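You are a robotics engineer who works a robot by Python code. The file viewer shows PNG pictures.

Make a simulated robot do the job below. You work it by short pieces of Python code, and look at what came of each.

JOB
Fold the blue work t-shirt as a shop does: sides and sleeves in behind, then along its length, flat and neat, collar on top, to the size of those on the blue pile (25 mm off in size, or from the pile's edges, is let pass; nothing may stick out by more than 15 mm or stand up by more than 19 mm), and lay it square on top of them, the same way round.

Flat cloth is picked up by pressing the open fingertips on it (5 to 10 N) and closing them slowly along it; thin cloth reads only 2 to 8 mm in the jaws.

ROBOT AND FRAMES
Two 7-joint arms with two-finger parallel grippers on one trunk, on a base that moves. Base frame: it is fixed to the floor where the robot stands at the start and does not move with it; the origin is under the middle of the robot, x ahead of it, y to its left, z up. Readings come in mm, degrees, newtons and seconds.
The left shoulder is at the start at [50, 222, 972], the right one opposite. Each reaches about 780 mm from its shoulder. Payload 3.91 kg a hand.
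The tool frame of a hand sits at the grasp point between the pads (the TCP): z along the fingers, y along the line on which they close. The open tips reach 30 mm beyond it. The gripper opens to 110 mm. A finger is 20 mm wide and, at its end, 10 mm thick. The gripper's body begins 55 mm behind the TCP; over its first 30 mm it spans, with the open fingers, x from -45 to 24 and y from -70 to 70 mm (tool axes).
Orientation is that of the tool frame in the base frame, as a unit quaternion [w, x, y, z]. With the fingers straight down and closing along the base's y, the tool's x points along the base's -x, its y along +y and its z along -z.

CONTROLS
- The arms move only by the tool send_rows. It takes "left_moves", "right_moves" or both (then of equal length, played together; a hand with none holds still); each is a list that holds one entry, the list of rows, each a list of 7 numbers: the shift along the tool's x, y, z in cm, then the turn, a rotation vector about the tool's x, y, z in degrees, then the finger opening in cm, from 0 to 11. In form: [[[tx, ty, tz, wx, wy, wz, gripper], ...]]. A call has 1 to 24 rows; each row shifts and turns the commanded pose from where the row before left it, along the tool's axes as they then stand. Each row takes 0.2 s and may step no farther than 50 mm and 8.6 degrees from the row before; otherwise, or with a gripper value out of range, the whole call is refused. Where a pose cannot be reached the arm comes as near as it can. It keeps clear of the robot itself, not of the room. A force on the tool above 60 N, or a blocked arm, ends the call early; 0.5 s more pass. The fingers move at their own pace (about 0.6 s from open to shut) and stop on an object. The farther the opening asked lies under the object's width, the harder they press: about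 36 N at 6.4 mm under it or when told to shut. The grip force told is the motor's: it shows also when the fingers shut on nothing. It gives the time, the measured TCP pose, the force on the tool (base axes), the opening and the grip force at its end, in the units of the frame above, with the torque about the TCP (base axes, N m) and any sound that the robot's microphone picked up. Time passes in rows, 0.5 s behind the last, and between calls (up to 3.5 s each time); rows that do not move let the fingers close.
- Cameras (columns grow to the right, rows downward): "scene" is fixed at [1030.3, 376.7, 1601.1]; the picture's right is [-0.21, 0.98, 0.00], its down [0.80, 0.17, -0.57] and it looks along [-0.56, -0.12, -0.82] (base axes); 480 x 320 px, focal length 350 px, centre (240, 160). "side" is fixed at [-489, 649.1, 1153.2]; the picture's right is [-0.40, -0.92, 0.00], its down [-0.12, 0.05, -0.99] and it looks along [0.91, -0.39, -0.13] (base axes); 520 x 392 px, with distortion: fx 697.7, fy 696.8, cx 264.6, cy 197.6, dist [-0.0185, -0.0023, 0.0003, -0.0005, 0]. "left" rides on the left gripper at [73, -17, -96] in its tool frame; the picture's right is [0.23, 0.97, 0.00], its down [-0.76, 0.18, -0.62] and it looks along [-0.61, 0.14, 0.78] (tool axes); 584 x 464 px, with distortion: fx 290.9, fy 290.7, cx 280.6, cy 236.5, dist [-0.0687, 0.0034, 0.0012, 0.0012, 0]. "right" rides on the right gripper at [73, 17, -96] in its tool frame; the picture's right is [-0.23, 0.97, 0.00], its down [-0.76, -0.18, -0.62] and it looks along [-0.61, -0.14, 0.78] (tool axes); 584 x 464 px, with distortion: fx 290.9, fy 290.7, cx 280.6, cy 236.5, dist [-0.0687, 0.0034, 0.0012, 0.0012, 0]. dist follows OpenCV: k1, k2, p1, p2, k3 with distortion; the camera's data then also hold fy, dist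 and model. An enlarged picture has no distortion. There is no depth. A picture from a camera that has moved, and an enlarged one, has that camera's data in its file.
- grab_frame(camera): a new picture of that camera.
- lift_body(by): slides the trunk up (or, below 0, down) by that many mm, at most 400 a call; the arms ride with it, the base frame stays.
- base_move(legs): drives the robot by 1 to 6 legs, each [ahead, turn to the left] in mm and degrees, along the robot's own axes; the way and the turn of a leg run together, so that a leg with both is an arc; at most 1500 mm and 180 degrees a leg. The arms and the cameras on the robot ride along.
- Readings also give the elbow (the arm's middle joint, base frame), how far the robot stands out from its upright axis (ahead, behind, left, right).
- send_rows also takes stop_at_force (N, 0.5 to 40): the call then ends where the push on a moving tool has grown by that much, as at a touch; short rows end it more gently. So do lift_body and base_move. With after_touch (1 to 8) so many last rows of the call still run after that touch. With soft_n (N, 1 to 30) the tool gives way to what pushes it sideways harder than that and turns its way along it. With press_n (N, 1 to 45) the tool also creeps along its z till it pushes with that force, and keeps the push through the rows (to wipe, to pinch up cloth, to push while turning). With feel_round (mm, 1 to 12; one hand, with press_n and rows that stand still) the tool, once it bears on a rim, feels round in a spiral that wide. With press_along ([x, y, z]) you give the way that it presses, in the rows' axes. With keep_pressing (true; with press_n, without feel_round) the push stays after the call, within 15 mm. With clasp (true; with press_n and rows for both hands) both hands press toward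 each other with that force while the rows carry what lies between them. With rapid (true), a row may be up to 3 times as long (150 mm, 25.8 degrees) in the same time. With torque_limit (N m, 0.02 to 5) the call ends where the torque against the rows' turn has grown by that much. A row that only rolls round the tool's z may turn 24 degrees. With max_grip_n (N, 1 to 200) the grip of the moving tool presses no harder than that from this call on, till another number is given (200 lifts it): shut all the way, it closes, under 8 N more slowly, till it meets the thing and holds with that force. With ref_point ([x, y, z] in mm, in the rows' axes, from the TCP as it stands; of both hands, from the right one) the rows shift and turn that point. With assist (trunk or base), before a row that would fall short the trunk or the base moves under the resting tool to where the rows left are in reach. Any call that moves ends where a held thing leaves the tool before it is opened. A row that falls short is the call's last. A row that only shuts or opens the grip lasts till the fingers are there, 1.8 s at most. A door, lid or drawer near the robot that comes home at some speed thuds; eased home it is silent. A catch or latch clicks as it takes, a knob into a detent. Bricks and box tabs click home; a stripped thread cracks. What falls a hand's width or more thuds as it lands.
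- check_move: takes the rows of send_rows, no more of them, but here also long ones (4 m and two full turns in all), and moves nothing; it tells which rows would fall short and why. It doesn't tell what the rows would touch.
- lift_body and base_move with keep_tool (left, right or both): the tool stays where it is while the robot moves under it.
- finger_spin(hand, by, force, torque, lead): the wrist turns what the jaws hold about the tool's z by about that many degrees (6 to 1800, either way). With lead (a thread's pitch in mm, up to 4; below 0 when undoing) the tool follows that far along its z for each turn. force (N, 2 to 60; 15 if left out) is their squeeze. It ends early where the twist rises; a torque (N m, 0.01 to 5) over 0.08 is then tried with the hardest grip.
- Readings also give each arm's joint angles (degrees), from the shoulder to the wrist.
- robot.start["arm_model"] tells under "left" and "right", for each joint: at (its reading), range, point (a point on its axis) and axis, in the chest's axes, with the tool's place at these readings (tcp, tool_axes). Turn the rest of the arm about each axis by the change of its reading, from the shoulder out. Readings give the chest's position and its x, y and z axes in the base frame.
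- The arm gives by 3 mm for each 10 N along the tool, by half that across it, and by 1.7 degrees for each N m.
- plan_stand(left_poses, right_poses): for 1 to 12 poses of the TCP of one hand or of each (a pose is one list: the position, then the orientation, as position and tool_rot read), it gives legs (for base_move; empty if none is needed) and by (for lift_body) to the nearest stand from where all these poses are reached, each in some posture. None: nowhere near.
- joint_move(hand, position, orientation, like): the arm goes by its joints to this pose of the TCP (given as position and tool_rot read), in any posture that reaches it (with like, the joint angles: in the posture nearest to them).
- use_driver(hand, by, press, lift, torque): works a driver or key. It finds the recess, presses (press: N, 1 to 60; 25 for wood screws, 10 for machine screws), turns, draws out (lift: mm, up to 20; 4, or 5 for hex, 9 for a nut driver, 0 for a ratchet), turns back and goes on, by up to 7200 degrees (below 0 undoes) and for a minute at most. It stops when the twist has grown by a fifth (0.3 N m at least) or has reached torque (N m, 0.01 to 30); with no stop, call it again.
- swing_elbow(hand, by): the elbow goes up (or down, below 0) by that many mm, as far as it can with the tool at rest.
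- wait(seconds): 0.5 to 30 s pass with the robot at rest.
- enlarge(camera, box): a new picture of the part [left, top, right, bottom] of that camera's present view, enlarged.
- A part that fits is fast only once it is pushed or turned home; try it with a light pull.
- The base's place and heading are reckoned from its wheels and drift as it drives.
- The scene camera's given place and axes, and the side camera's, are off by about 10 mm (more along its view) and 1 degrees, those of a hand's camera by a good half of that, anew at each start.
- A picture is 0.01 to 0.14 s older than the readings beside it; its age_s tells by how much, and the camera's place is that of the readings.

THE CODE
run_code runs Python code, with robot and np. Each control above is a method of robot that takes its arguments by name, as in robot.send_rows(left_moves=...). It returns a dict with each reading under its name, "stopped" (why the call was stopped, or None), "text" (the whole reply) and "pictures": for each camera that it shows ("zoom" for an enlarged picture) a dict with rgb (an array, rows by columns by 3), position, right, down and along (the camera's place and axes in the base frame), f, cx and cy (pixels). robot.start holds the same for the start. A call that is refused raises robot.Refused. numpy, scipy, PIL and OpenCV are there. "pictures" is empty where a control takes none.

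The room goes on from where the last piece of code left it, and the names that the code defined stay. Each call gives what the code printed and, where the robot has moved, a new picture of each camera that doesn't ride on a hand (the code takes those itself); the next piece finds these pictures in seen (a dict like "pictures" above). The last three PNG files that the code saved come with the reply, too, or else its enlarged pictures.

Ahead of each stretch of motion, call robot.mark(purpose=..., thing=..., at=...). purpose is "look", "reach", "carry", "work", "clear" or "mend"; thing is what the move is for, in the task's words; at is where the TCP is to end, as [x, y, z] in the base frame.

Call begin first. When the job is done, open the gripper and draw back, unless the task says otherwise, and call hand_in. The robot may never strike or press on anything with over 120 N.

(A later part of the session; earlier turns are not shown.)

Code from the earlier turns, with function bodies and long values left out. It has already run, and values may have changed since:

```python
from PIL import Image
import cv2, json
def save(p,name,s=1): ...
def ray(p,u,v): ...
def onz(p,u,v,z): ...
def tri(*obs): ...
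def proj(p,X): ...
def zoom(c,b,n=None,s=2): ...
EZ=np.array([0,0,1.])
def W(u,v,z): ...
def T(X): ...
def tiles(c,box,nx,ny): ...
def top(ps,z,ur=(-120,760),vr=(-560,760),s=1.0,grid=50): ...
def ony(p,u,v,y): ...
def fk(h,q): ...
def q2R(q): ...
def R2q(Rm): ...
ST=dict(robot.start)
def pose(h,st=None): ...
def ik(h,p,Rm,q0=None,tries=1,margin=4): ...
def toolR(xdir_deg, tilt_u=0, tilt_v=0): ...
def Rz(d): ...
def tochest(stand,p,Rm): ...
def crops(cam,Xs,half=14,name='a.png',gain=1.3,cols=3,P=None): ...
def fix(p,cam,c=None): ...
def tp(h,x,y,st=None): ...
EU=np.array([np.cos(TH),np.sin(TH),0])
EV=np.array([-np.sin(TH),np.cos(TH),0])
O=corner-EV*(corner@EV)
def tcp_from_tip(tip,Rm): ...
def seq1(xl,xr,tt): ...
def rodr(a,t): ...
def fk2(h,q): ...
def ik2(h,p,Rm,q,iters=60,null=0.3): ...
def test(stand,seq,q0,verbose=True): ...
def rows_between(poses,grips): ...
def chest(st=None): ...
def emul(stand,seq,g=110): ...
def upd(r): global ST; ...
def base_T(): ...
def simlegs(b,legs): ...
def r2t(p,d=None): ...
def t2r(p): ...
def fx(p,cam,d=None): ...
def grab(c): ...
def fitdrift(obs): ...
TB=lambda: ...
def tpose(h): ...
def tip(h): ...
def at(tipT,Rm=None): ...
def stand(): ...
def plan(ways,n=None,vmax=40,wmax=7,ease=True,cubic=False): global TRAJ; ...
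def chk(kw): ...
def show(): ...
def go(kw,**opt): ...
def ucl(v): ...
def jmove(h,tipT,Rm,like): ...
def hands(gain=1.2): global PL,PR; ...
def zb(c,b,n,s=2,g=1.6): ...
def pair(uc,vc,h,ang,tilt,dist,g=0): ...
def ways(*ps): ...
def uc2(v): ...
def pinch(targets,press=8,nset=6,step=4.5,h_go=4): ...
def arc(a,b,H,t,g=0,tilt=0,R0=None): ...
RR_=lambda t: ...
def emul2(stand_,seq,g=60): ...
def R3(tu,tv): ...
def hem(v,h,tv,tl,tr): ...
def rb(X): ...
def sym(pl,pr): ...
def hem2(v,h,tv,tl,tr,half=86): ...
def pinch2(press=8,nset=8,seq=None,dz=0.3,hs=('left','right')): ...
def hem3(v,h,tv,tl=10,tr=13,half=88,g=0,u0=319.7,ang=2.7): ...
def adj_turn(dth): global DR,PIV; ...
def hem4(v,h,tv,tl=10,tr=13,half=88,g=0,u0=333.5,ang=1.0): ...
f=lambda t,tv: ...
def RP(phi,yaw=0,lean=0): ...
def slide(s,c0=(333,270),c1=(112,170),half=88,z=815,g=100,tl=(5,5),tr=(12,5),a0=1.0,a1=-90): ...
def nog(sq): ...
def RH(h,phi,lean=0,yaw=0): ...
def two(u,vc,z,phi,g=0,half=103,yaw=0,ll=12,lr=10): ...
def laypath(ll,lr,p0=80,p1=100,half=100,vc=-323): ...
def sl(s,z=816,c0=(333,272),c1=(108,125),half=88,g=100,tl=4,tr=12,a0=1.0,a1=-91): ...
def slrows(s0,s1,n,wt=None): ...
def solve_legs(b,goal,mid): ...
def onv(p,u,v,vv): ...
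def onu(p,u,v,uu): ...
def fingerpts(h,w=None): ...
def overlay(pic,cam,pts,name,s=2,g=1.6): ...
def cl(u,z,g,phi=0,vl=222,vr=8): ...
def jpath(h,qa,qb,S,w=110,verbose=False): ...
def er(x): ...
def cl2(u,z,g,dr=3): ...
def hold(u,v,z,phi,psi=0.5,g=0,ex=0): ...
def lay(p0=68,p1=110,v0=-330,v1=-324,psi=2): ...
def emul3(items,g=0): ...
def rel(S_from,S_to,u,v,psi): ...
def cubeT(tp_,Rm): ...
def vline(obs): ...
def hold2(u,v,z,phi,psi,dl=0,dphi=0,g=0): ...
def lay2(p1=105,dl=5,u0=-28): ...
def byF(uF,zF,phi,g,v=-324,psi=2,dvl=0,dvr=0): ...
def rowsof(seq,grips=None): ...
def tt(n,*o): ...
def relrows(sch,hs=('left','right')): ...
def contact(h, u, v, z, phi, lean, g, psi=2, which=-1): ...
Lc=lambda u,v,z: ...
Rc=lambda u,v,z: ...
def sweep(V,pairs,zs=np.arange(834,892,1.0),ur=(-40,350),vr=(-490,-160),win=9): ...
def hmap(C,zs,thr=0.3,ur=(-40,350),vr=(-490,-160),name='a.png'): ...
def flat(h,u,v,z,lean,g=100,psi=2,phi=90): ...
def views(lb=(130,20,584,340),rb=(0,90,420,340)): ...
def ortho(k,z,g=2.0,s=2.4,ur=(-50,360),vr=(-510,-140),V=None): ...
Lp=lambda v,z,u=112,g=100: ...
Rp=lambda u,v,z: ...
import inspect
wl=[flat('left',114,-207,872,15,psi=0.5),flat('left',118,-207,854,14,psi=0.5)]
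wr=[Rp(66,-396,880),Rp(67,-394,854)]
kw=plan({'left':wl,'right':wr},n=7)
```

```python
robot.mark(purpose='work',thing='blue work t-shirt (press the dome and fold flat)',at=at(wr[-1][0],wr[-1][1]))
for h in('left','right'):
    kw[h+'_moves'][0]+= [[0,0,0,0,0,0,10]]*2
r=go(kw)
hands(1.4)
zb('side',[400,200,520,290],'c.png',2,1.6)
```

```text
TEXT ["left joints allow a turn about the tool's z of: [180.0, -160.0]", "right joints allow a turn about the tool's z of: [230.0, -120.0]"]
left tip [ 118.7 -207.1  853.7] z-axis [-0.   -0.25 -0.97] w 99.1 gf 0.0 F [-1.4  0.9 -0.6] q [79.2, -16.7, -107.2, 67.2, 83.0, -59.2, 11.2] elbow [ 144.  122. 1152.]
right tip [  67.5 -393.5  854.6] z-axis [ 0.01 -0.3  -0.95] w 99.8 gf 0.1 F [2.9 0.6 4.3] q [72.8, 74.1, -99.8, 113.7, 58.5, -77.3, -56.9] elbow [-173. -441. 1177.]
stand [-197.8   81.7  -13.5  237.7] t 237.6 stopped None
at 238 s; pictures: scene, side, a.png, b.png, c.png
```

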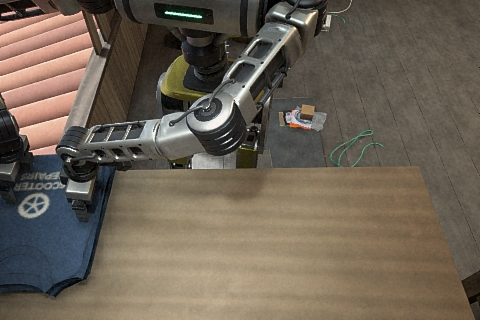

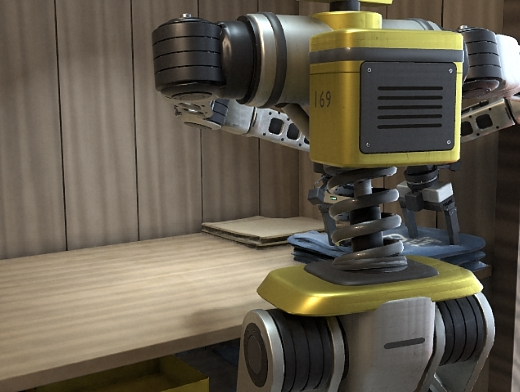

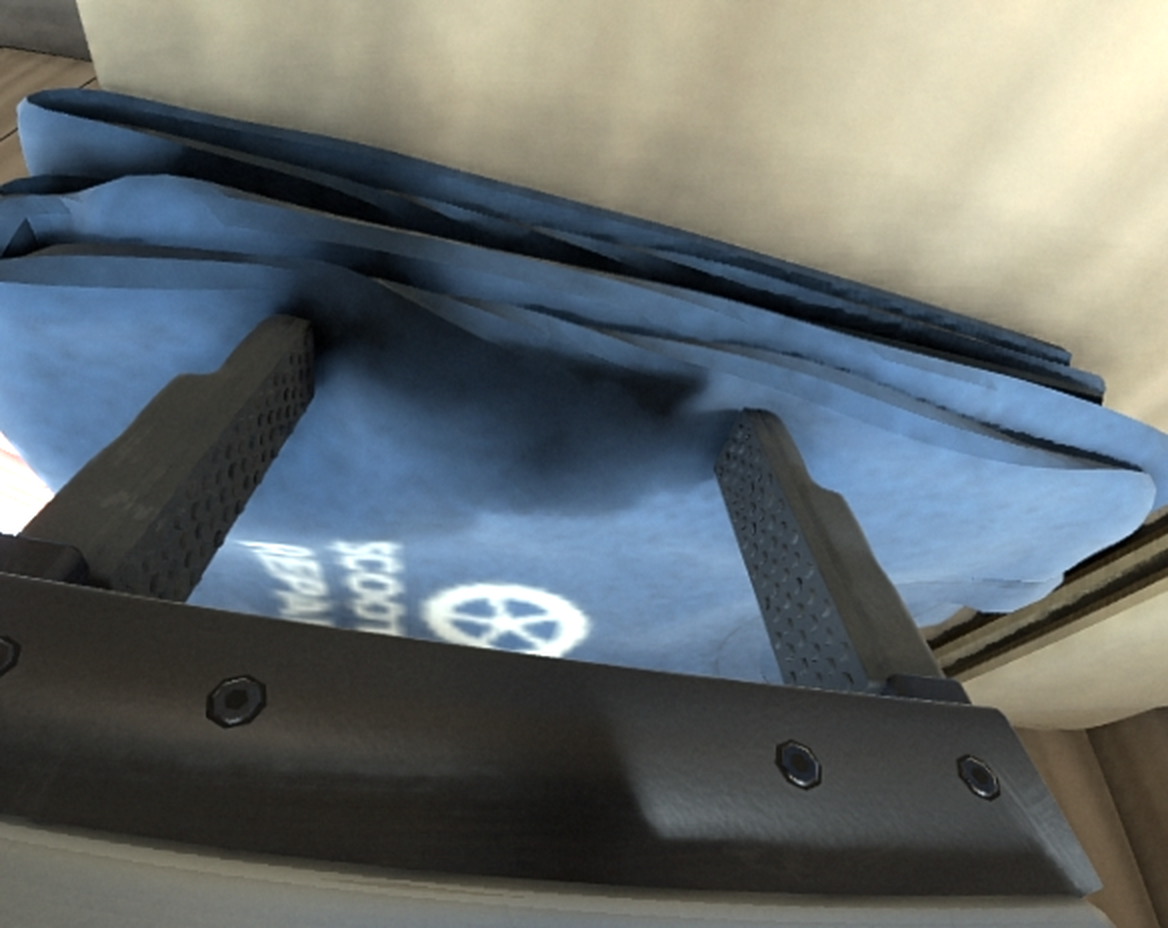

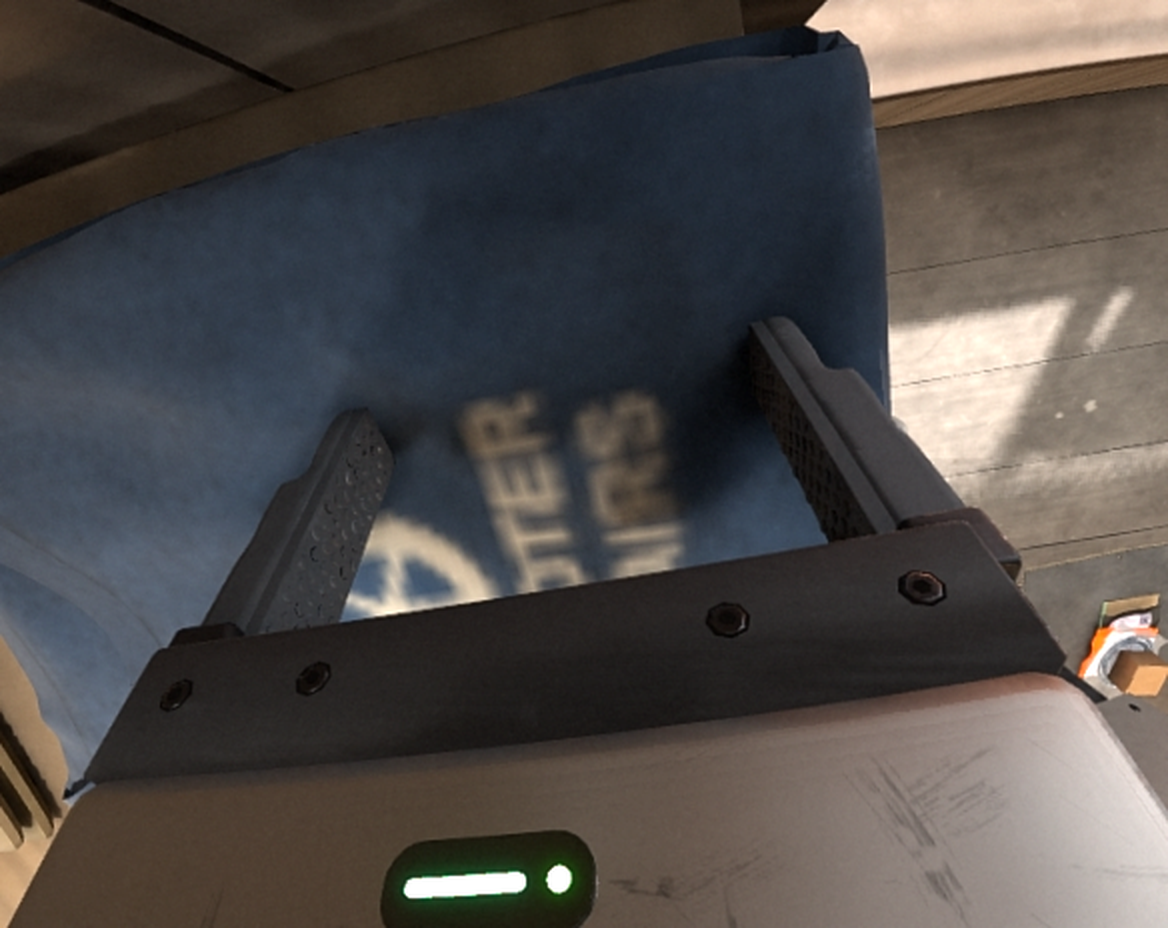

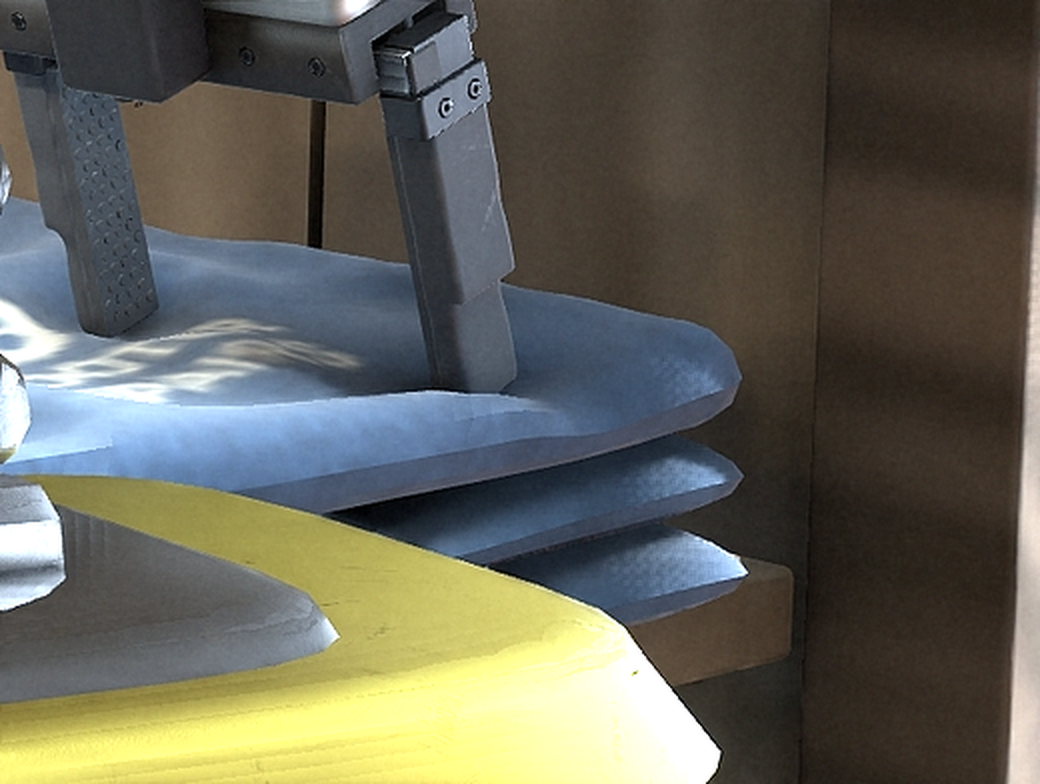

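```python
kw=relrows({'left':[(0,0,-2),(0,0,-3.5),(0,1.5,-3.5),(0,3.5,-3.5),(0,5.5,-3.5),(0,6.5,-3.5),(0,6.5,-3.5),(0,6.5,-3.5)],
            'right':[(0,0,-2),(0,0,-3.5),(0,0,-4),(0,0,-4),(0,0,-4),(0,0,-4),(0,0,-4),(0,0,-4)]})
print(robot.check_move(**kw)['text'][:200])
robot.mark(purpose='work',thing='blue work t-shirt (smooth the top layer outward)',at=at(tip('left')+[0,6.5,-3.5],tpose('left')[1]))
r=go(kw)
hands(1.4)
zb('side',[400,200,520,290],'c.png',2,1.6)
```

```text
every row is in reach
TEXT ["left joints allow a turn about the tool's z of: [180.0, -160.0]", "right joints allow a turn about the tool's z of: [230.0, -120.0]"]
left tip [ 118.4 -200.7  851.2] z-axis [ 0.   -0.25 -0.97] w 99.1 gf 0.0 F [-2.3 -1.9  0.2] q [79.2, -15.4, -107.5, 69.1, 82.2, -58.8, 12.1] elbow [ 148.  127. 1151.]
right tip [  68.1 -393.4  852. ] z-axis [ 0.01 -0.3  -0.95] w 99.8 gf 0.0 F [ 1.9 -1.3  5.8] q [72.4, 73.8, -99.9, 113.4, 58.0, -76.8, -56.5] elbow [-172. -441. 1176.]
stand [-198.    81.8  -13.5  237.6] t 239.2 stopped None
at 239 s; pictures: scene, side, a.png, b.png, c.png
```

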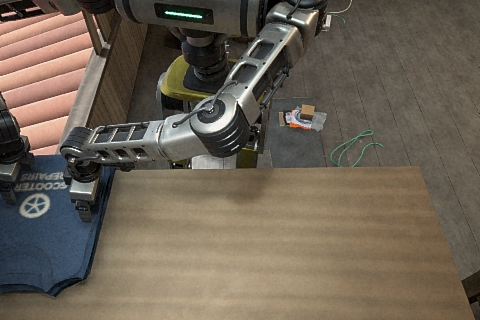

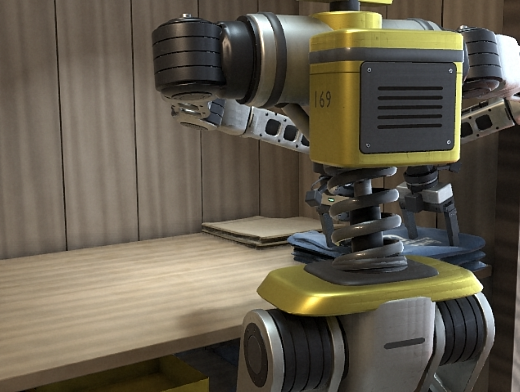

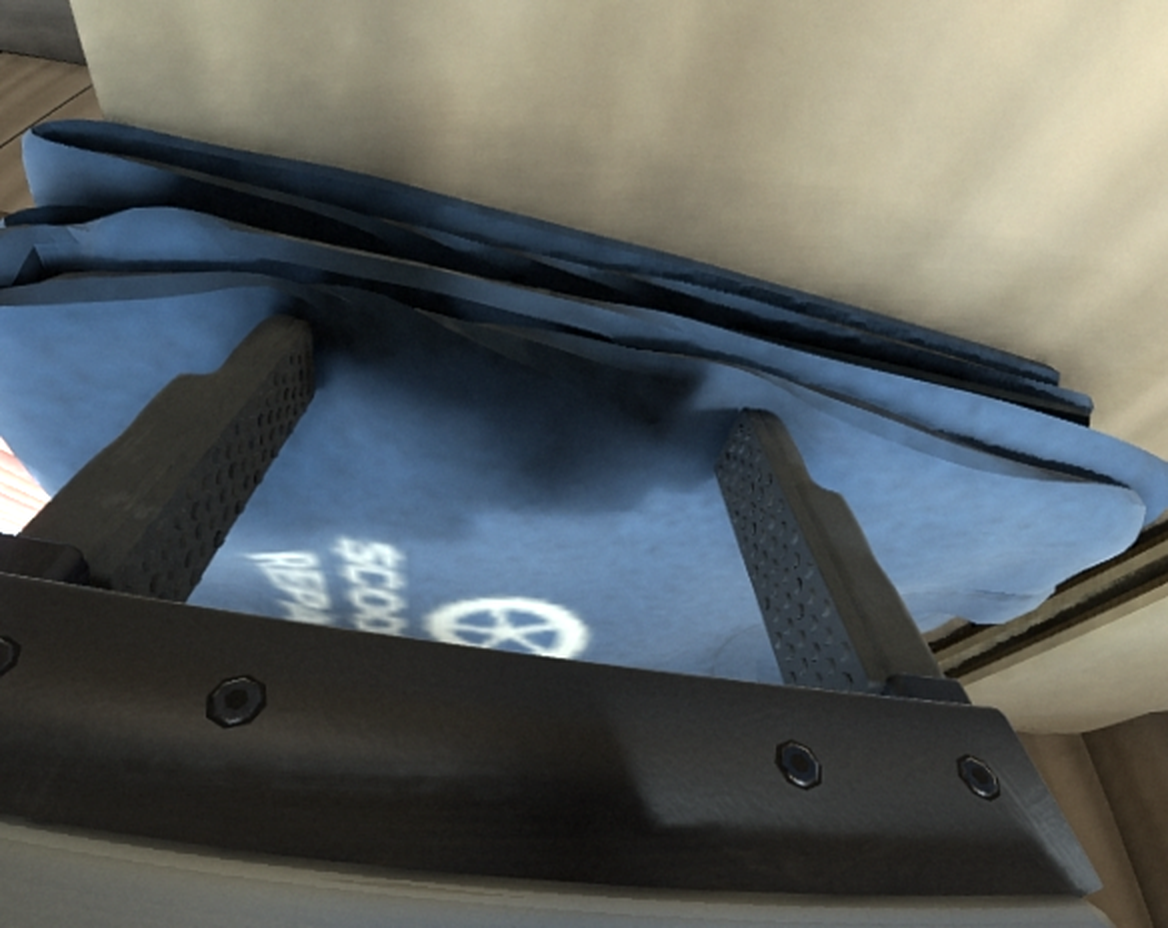

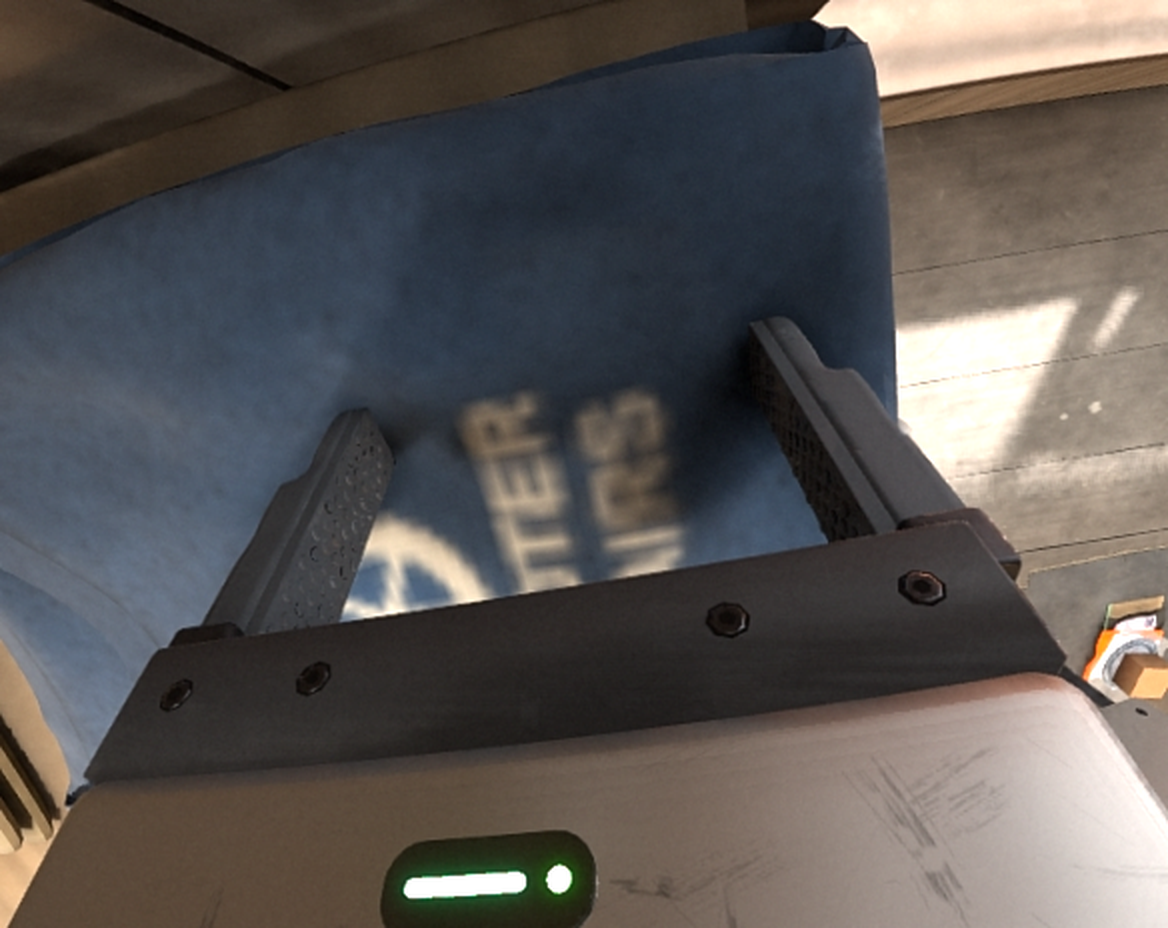

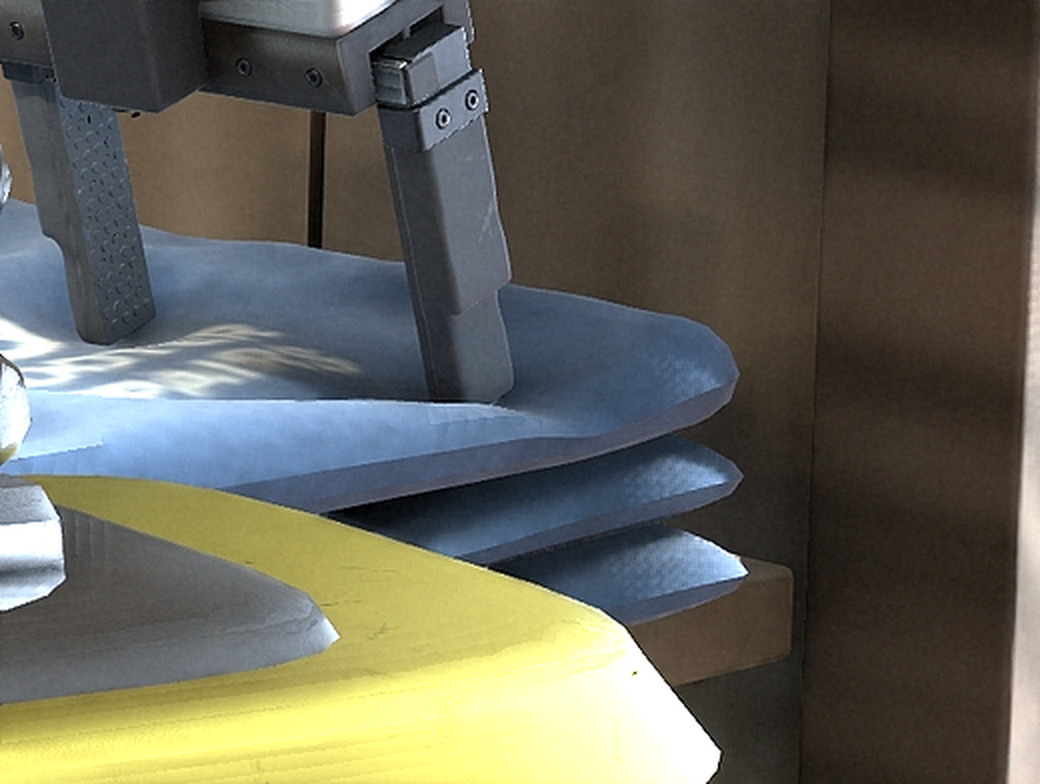

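```python
tl,Rl=tip('left'),tpose('left')[1]
wl=[(tl+[0,0,-0.5],Rl,100),(tl+[0,0.5,14],Rl,100),flat('left',120,-160,950,17,psi=0.5)]
wr=[Rp(68,-393,872),Rp(70,-392,900),Rp(85,-385,960)]
kw=plan({'left':wl,'right':wr},n=9)
print(robot.check_move(**kw)['text'][:300],min(cubeT(p,R)[:,1].min() for p,R in TRAJ['right']))
for (a,_),(b,_) in zip(TRAJ['left'],TRAJ['right']): print(a.round(),b.round())
```

```text
left rows 9 max step 22 mm 0.6 deg
right rows 9 max step 20 mm 0.3 deg
every row is in reach -449.8395721730968
[ 118. -201.  851.] [  68. -393.  860.]
[ 118. -201.  851.] [  68. -393.  875.]
[ 118. -200.  861.] [  69. -392.  895.]
[ 118. -199.  874.] [  71. -391.  911.]
[ 119. -194.  889.] [  74. -390.  925.]
[ 119. -186.  905.] [  77. -389.  938.]
[ 119. -176.  924.] [  80. -387.  950.]
[ 120. -166.  941.] [  83. -386.  957.]
[ 120. -160.  950.] [  85. -385.  960.]
at 239 s; pictures: scene, side
```

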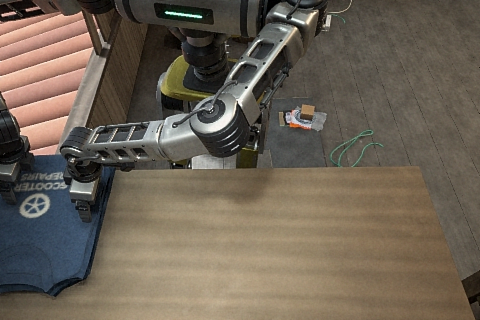

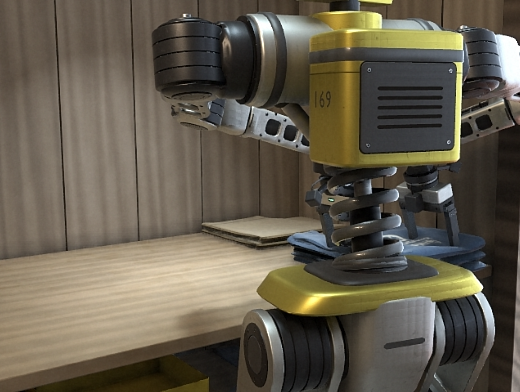

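```python
robot.mark(purpose='clear',thing='blue work t-shirt',at=at(wr[-1][0],wr[-1][1]))
r=go(kw)
hands(1.4)
ps=fx(zb('side',[400,200,520,290],'c.png',2,1.6),'side')
```

```text
TEXT ["left joints allow a turn about the tool's z of: [190.0, -150.0]", "right joints allow a turn about the tool's z of: [230.0, -110.0]"]
left tip [ 120.  -160.2  949.3] z-axis [ 0.   -0.29 -0.96] w 99.1 gf 0.0 F [-1.1 -0.1 -0.5] q [90.6, -3.3, -100.1, 90.3, 84.7, -63.6, 19.4] elbow [ 182.  181. 1210.]
right tip [  84.3 -385.1  958.4] z-axis [ 0.   -0.31 -0.95] w 99.8 gf 0.1 F [0.6 0.1 0.3] q [82.5, 75.1, -90.3, 118.4, 68.9, -93.3, -60.3] elbow [-175. -443. 1198.]
stand [-197.7   81.4  -13.5  238.9] t 241.6 stopped None
at 242 s; pictures: scene, side, a.png, b.png, c.png
```

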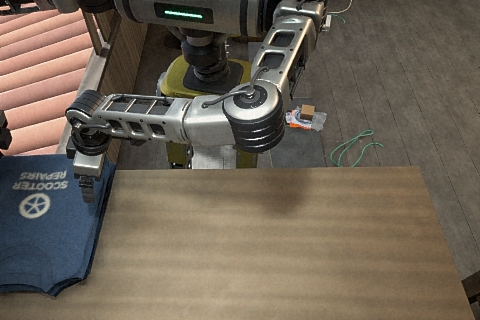

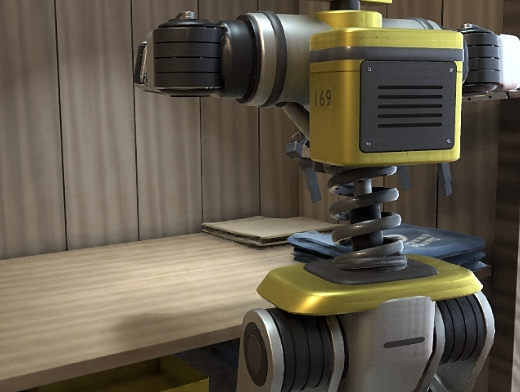

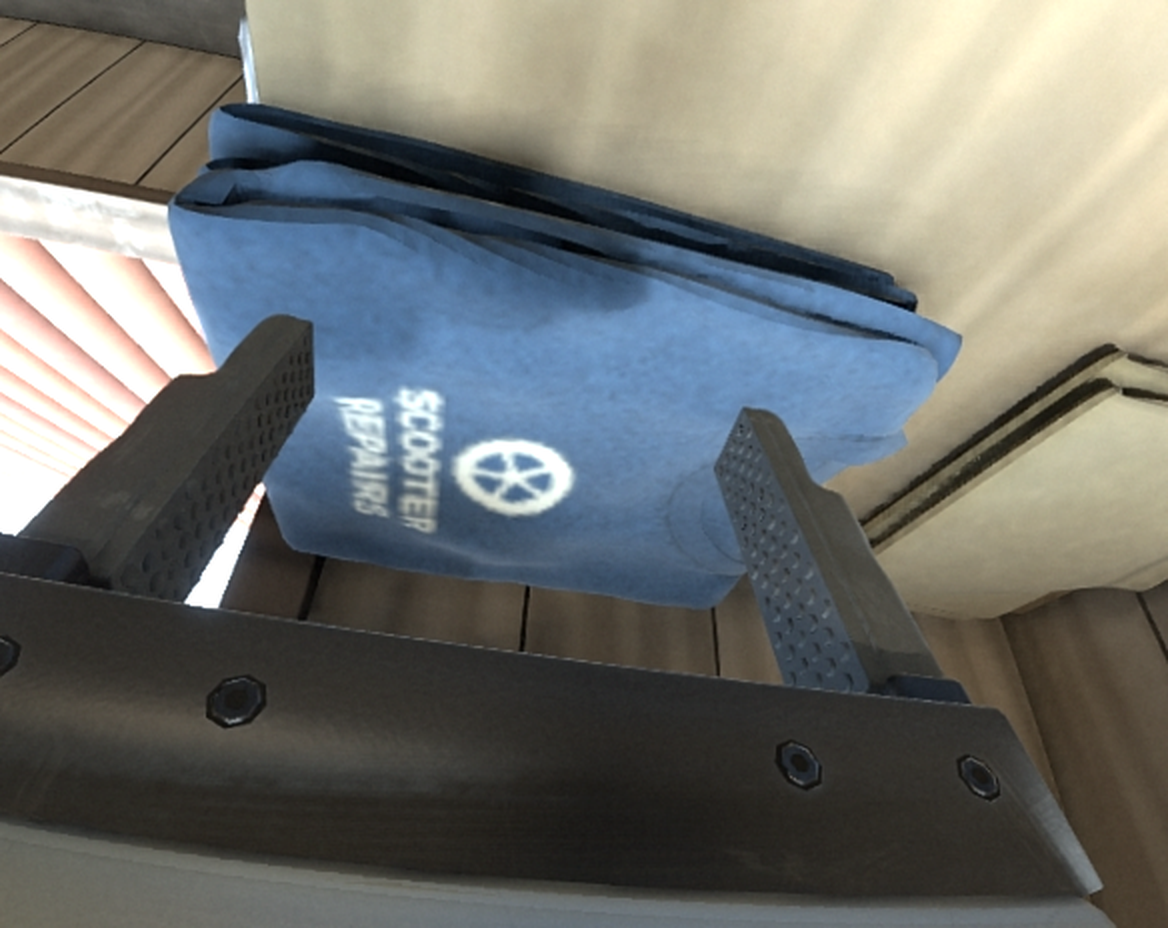

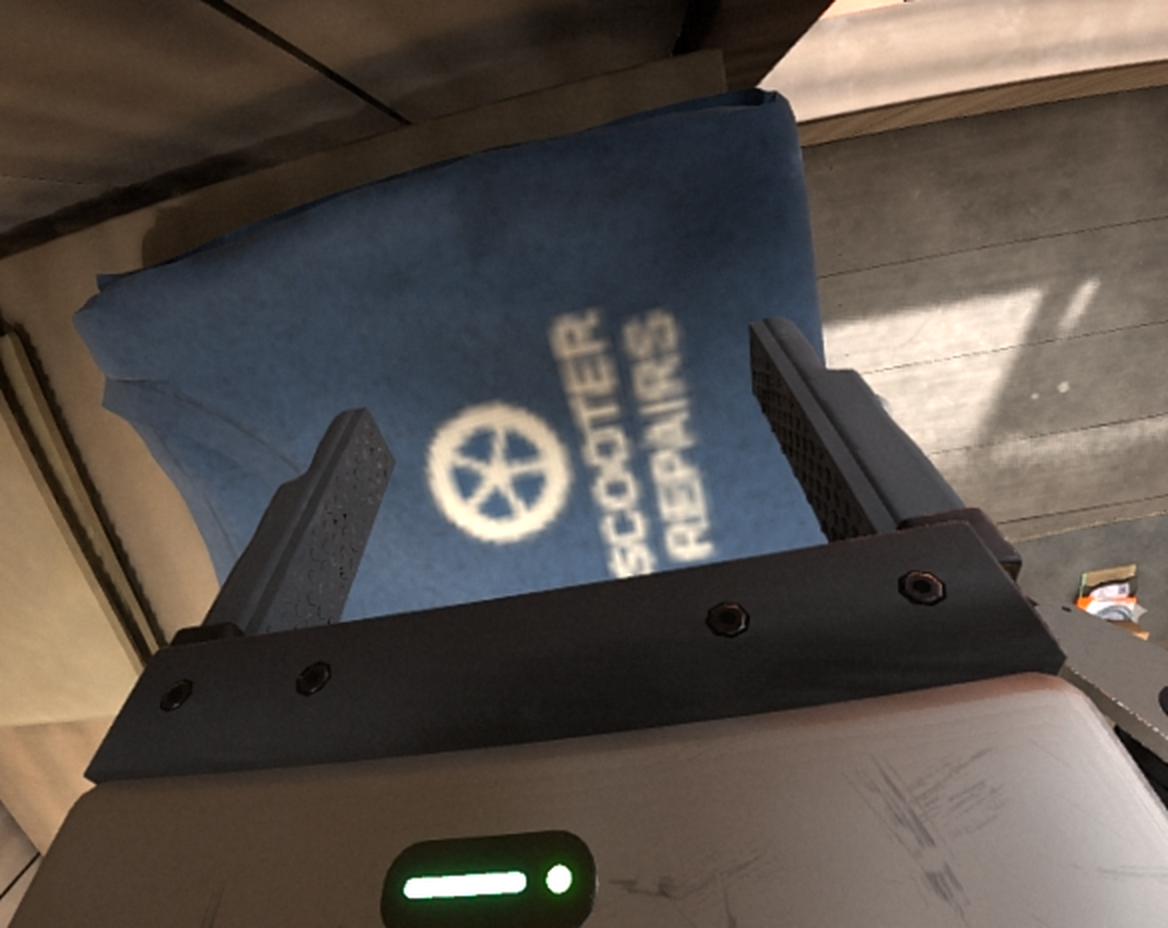

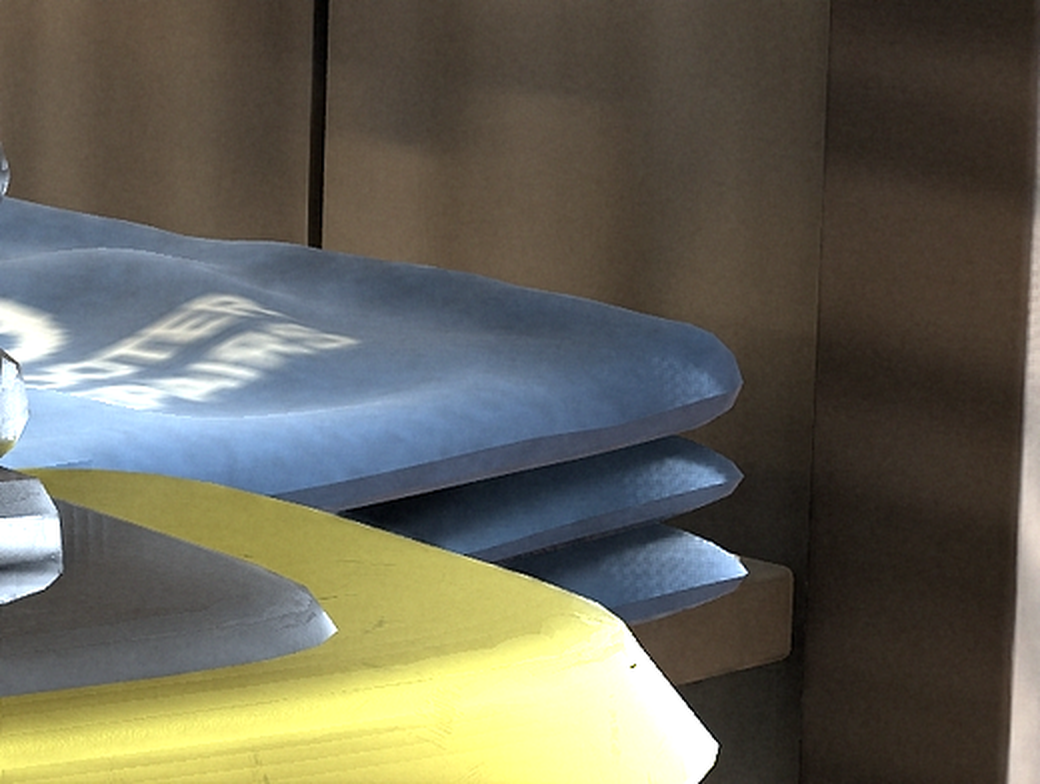

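```python
V2=views(lb=(70,40,500,320),rb=(20,30,430,320))
C,zs=sweep(V2,[('left','right'),('left','scene'),('right','scene')],win=8)
H=hmap(C,zs)
Image.fromarray(np.hstack([ortho('left',856,1.4),ortho('right',856,2.6)])).save('b.png')
print('dome',[onv(ps,55,124,vv) for vv in(-370,-385,-400)])
```

```text
u\v  -190 -210 -230 -250 -270 -290 -310 -330 -350 -370 -390 -410 -430 -450
 320    .    .    .  851    .    .    .    .    .    .    .    .    .    .
 300  850  854  852  852    .  843    .    .    .    .  853    .  864  854
 280  855  855  851  849  847    .  835  852  858  853  854    .    .    .
 260  853  854  852    .    .    .  861  871  843  843  855    .    .  858
 240  856  853  852    .  843    .  844  844  848  851  835    .  876    .
 220  853  852  851  851  850  854  844  844  847  853  852    .    .  866
 200  852  851  851  851  852  850  849  850  849  849  849    .  867  866
 180  851  851  851  851  853  852  851  855  855  853    .    .  862  847
 160  854  852  851  851  855  855  855    .    .  867    .  881    .  847
 140  857  854  853  853  854  853    .    .    .  864  847  885    .  851
 120  857    .  854  855  854  853    .    .    .  855  858  848  859  866
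 100  857    .  854  855  856  855  850    .    .  855    .  851  850    .
  80  857    .    .  857  856    .    .    .    .    .    .    .  879  838
  60  862    .    .    .  857    .    .    .    .  881  870  841  841    .
  40  836    .    .    .  860  858  855  855  849  855  858  876  851    .
  20  836    .    .    .    .  852  851  852  870  872  863  886    .    .
   0    .    .    .    .    .  872    .    .  876    .  852  867  863  865
median 853.0 pcts [844. 850. 857. 867. 886.]
dome [array([ 110.3, -370. ,  878.1]), array([ 124. , -385. ,  874.3]), array([ 137.7, -400. ,  870.5])]
at 242 s; pictures: a.png, b.png
```

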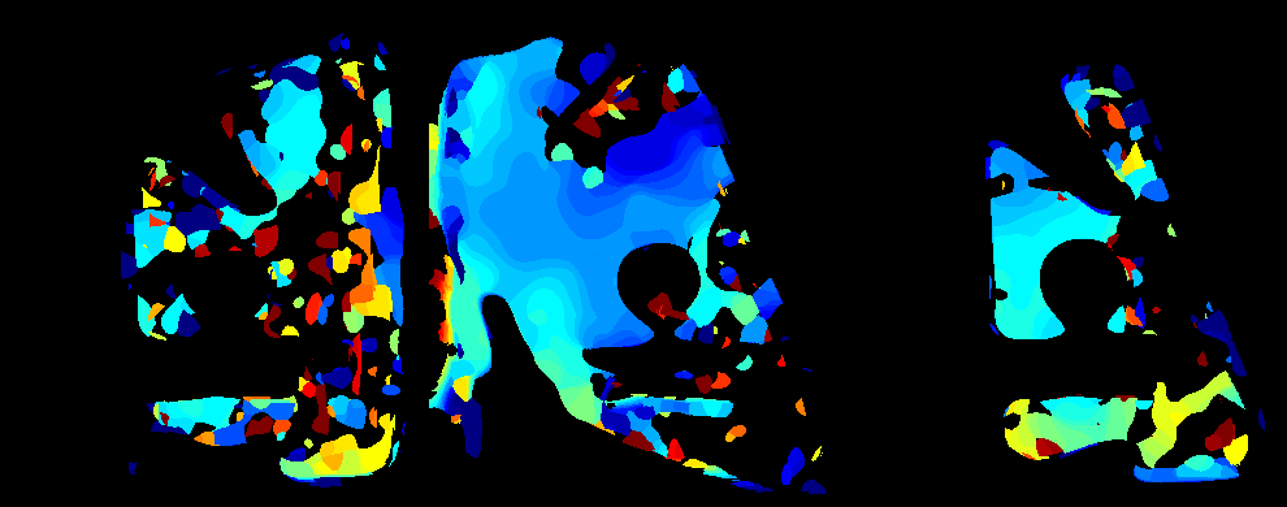

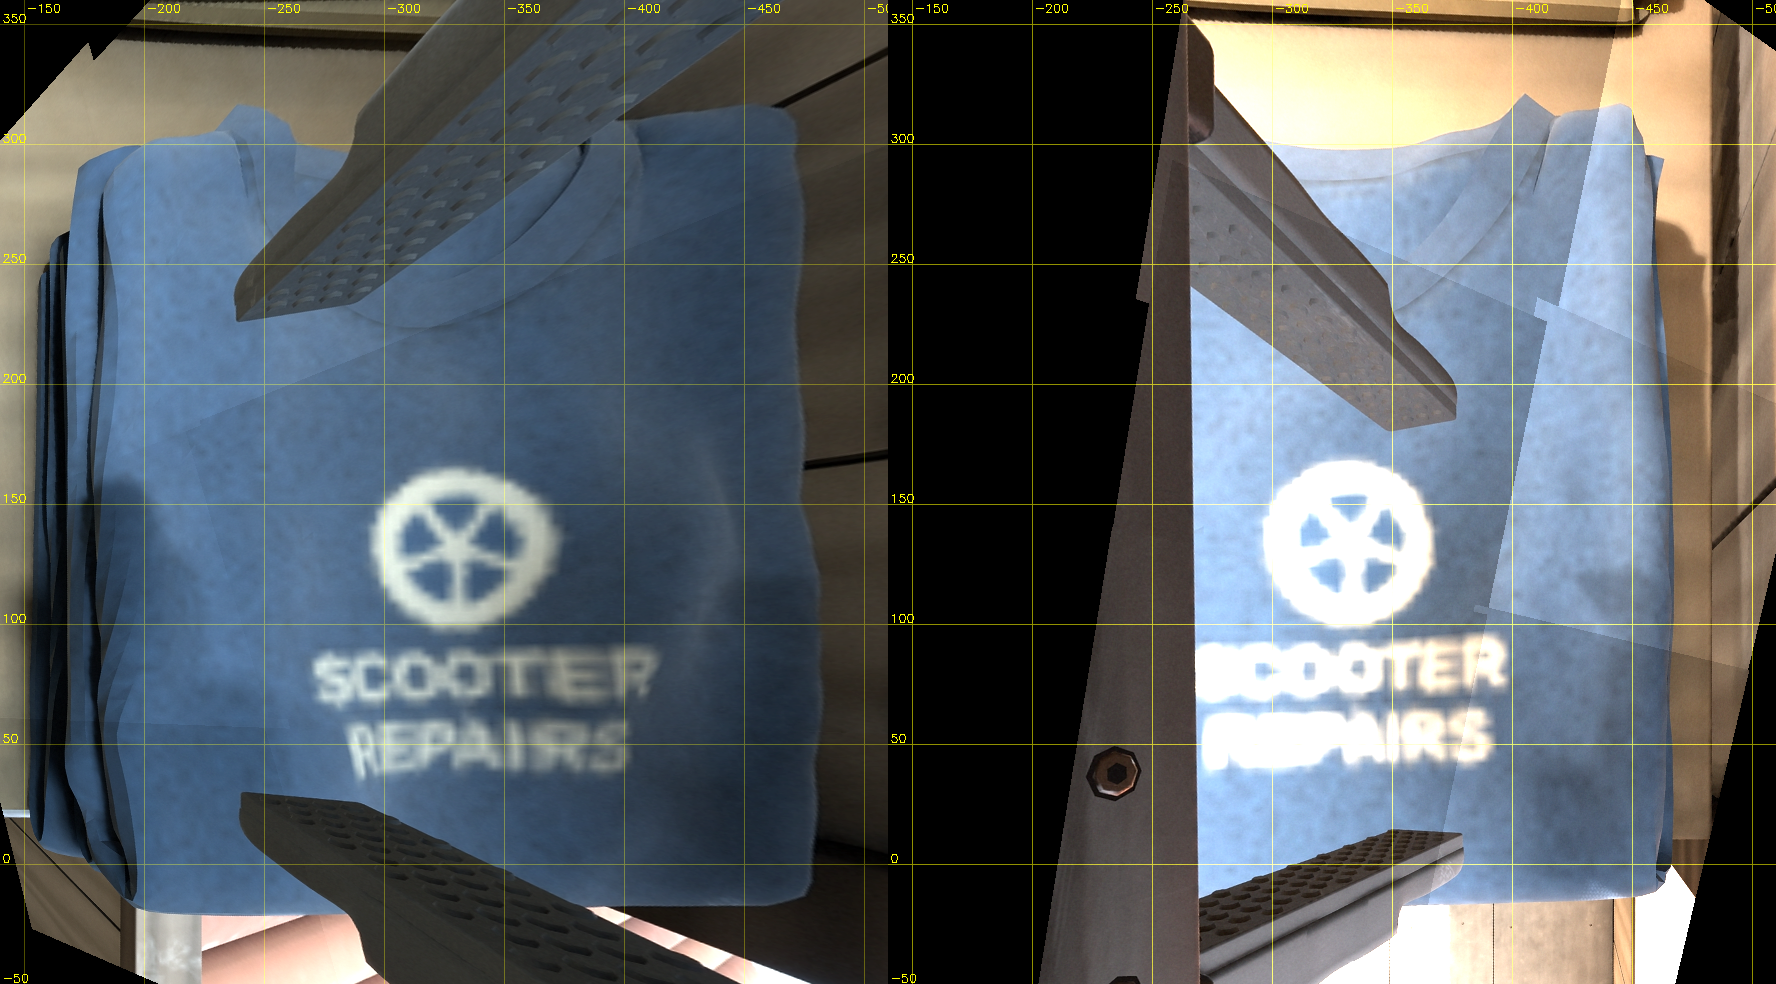

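```python
def avgz(c,b,n=6):
    ps_=[zoom(c,b) for _ in range(n)];q=dict(ps_[0]);q['rgb']=np.mean([np.array(p['rgb'],np.float32) for p in ps_],0);return fx(q,c)
AL=avgz('left',[135,215,375,330]);AL2=avgz('left',[180,225,310,315]);AR=avgz('right',[150,60,340,230]);AR2=avgz('right',[30,30,420,260])
for p,n,g in((AL2,'a.png',2),(AR,'b.png',3.5)):
    Image.fromarray(np.clip(p['rgb']*g,0,255).astype(np.uint8)).resize((1168,928),Image.BICUBIC).save(n)
print(T(AL['position']),T(AR['position']))
```

```text
[ 108.73505223  -56.37413431 1040.97128436] [  67.33756085 -419.17874571 1107.76608903]
at 242 s; pictures: a.png, b.png
```

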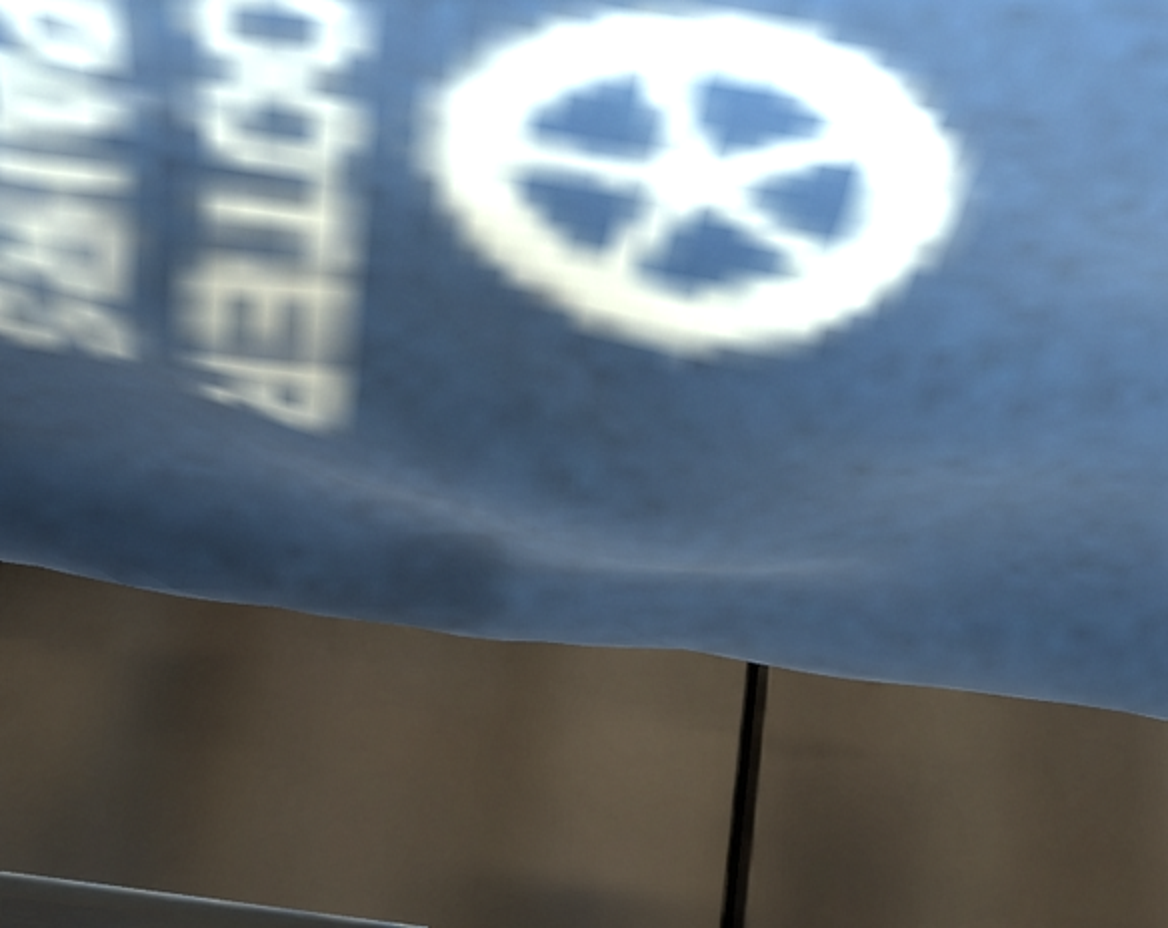

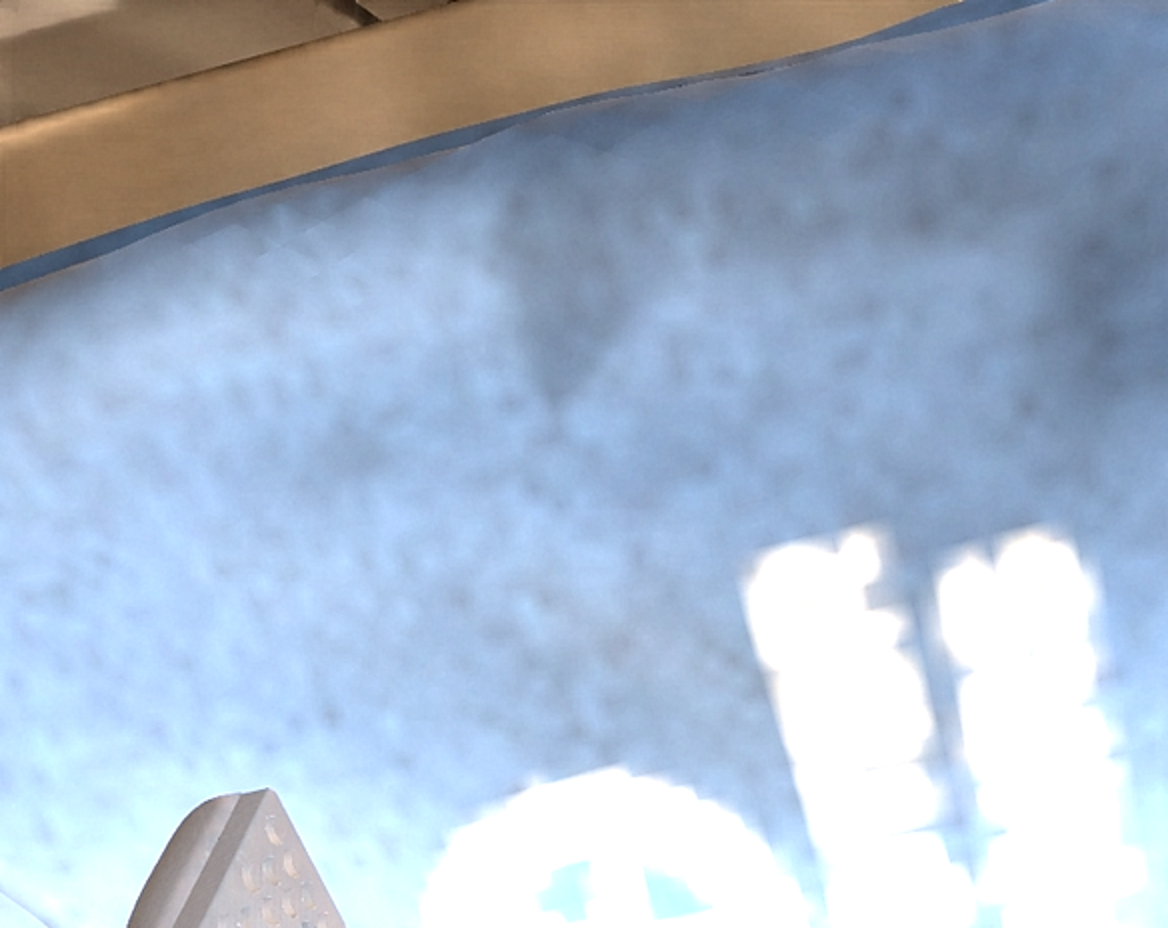

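```python
def samp(p,U,Vv,Z):
    X=O+U.reshape(-1,1)*EU+Vv.reshape(-1,1)*EV+Z.reshape(-1,1)*EZ
    uv=proj(p,X).astype(np.float32);im=np.asarray(p['rgb'],np.float32)
    return cv2.remap(im,uv[:,0].reshape(U.shape),uv[:,1].reshape(U.shape),cv2.INTER_LINEAR,borderValue=0)
def feat(im,s1=1.2,s2=4):
    m=((im[...,2]>im[...,0]*1.15)&(im[...,2]>15)).astype(np.float32);m=cv2.erode(m,np.ones((5,5)))
    g=np.log(im.sum(2)+4);sm=lambda a,s:cv2.GaussianBlur(a,(0,0),s)
    hp=(sm(g*m,s1)/(sm(m,s1)+1e-3)-sm(g*m,s2)/(sm(m,s2)+1e-3))*m
    return np.clip(hp/np.sqrt(sm(hp*hp,5)+1e-6),-2.5,2.5),m
us=np.arange(230,-20,-1.);vs=np.arange(-290,-475,-1.);VV,UU=np.meshgrid(vs,us)
zs=np.arange(842,884,1.)
def vol(pa,pb,du,sl,win=7,dv=0):
    out=[]
    for z in zs:
        # slanted family: handle by shearing z about v=-390 then re-indexing
        Z=z+0*VV
        out.append(z)
    zz=np.arange(842-50,884+50,1.) if sl else zs
    cs=[]
    for z in zz:
        Z=z+sl*(VV+390)
        A,ma=feat(samp(pa,UU+du,VV+dv,Z));B,mb=feat(samp(pb,UU,VV,Z));m=ma*mb;A*=m;B*=m
        sm=lambda x:cv2.GaussianBlur(x,(0,0),win)
        cs.append(sm(A*B)/np.sqrt(sm(A*A)*sm(B*B)+1e-2))
    cs=np.array(cs)
    idx=np.clip(np.round(zs[:,None,None]-sl*(VV+390)[None]-zz[0]).astype(int),0,len(zz)-1)
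    return np.take_along_axis(cs,idx,0)
for du in(-4,-3,-2,-1,0,1,2,3,4):
    c=vol(AL,AR2,du,0);print(du,c.max(0).mean().round(3),np.percentile(c.max(0),90).round(2))
```

```text
-4 0.453 0.68
-3 0.502 0.74
-2 0.502 0.73
-1 0.457 0.66
0 0.413 0.62
1 0.399 0.63
2 0.4 0.63
3 0.397 0.62
4 0.393 0.6
at 242 s; pictures: none, as the robot has not moved
```

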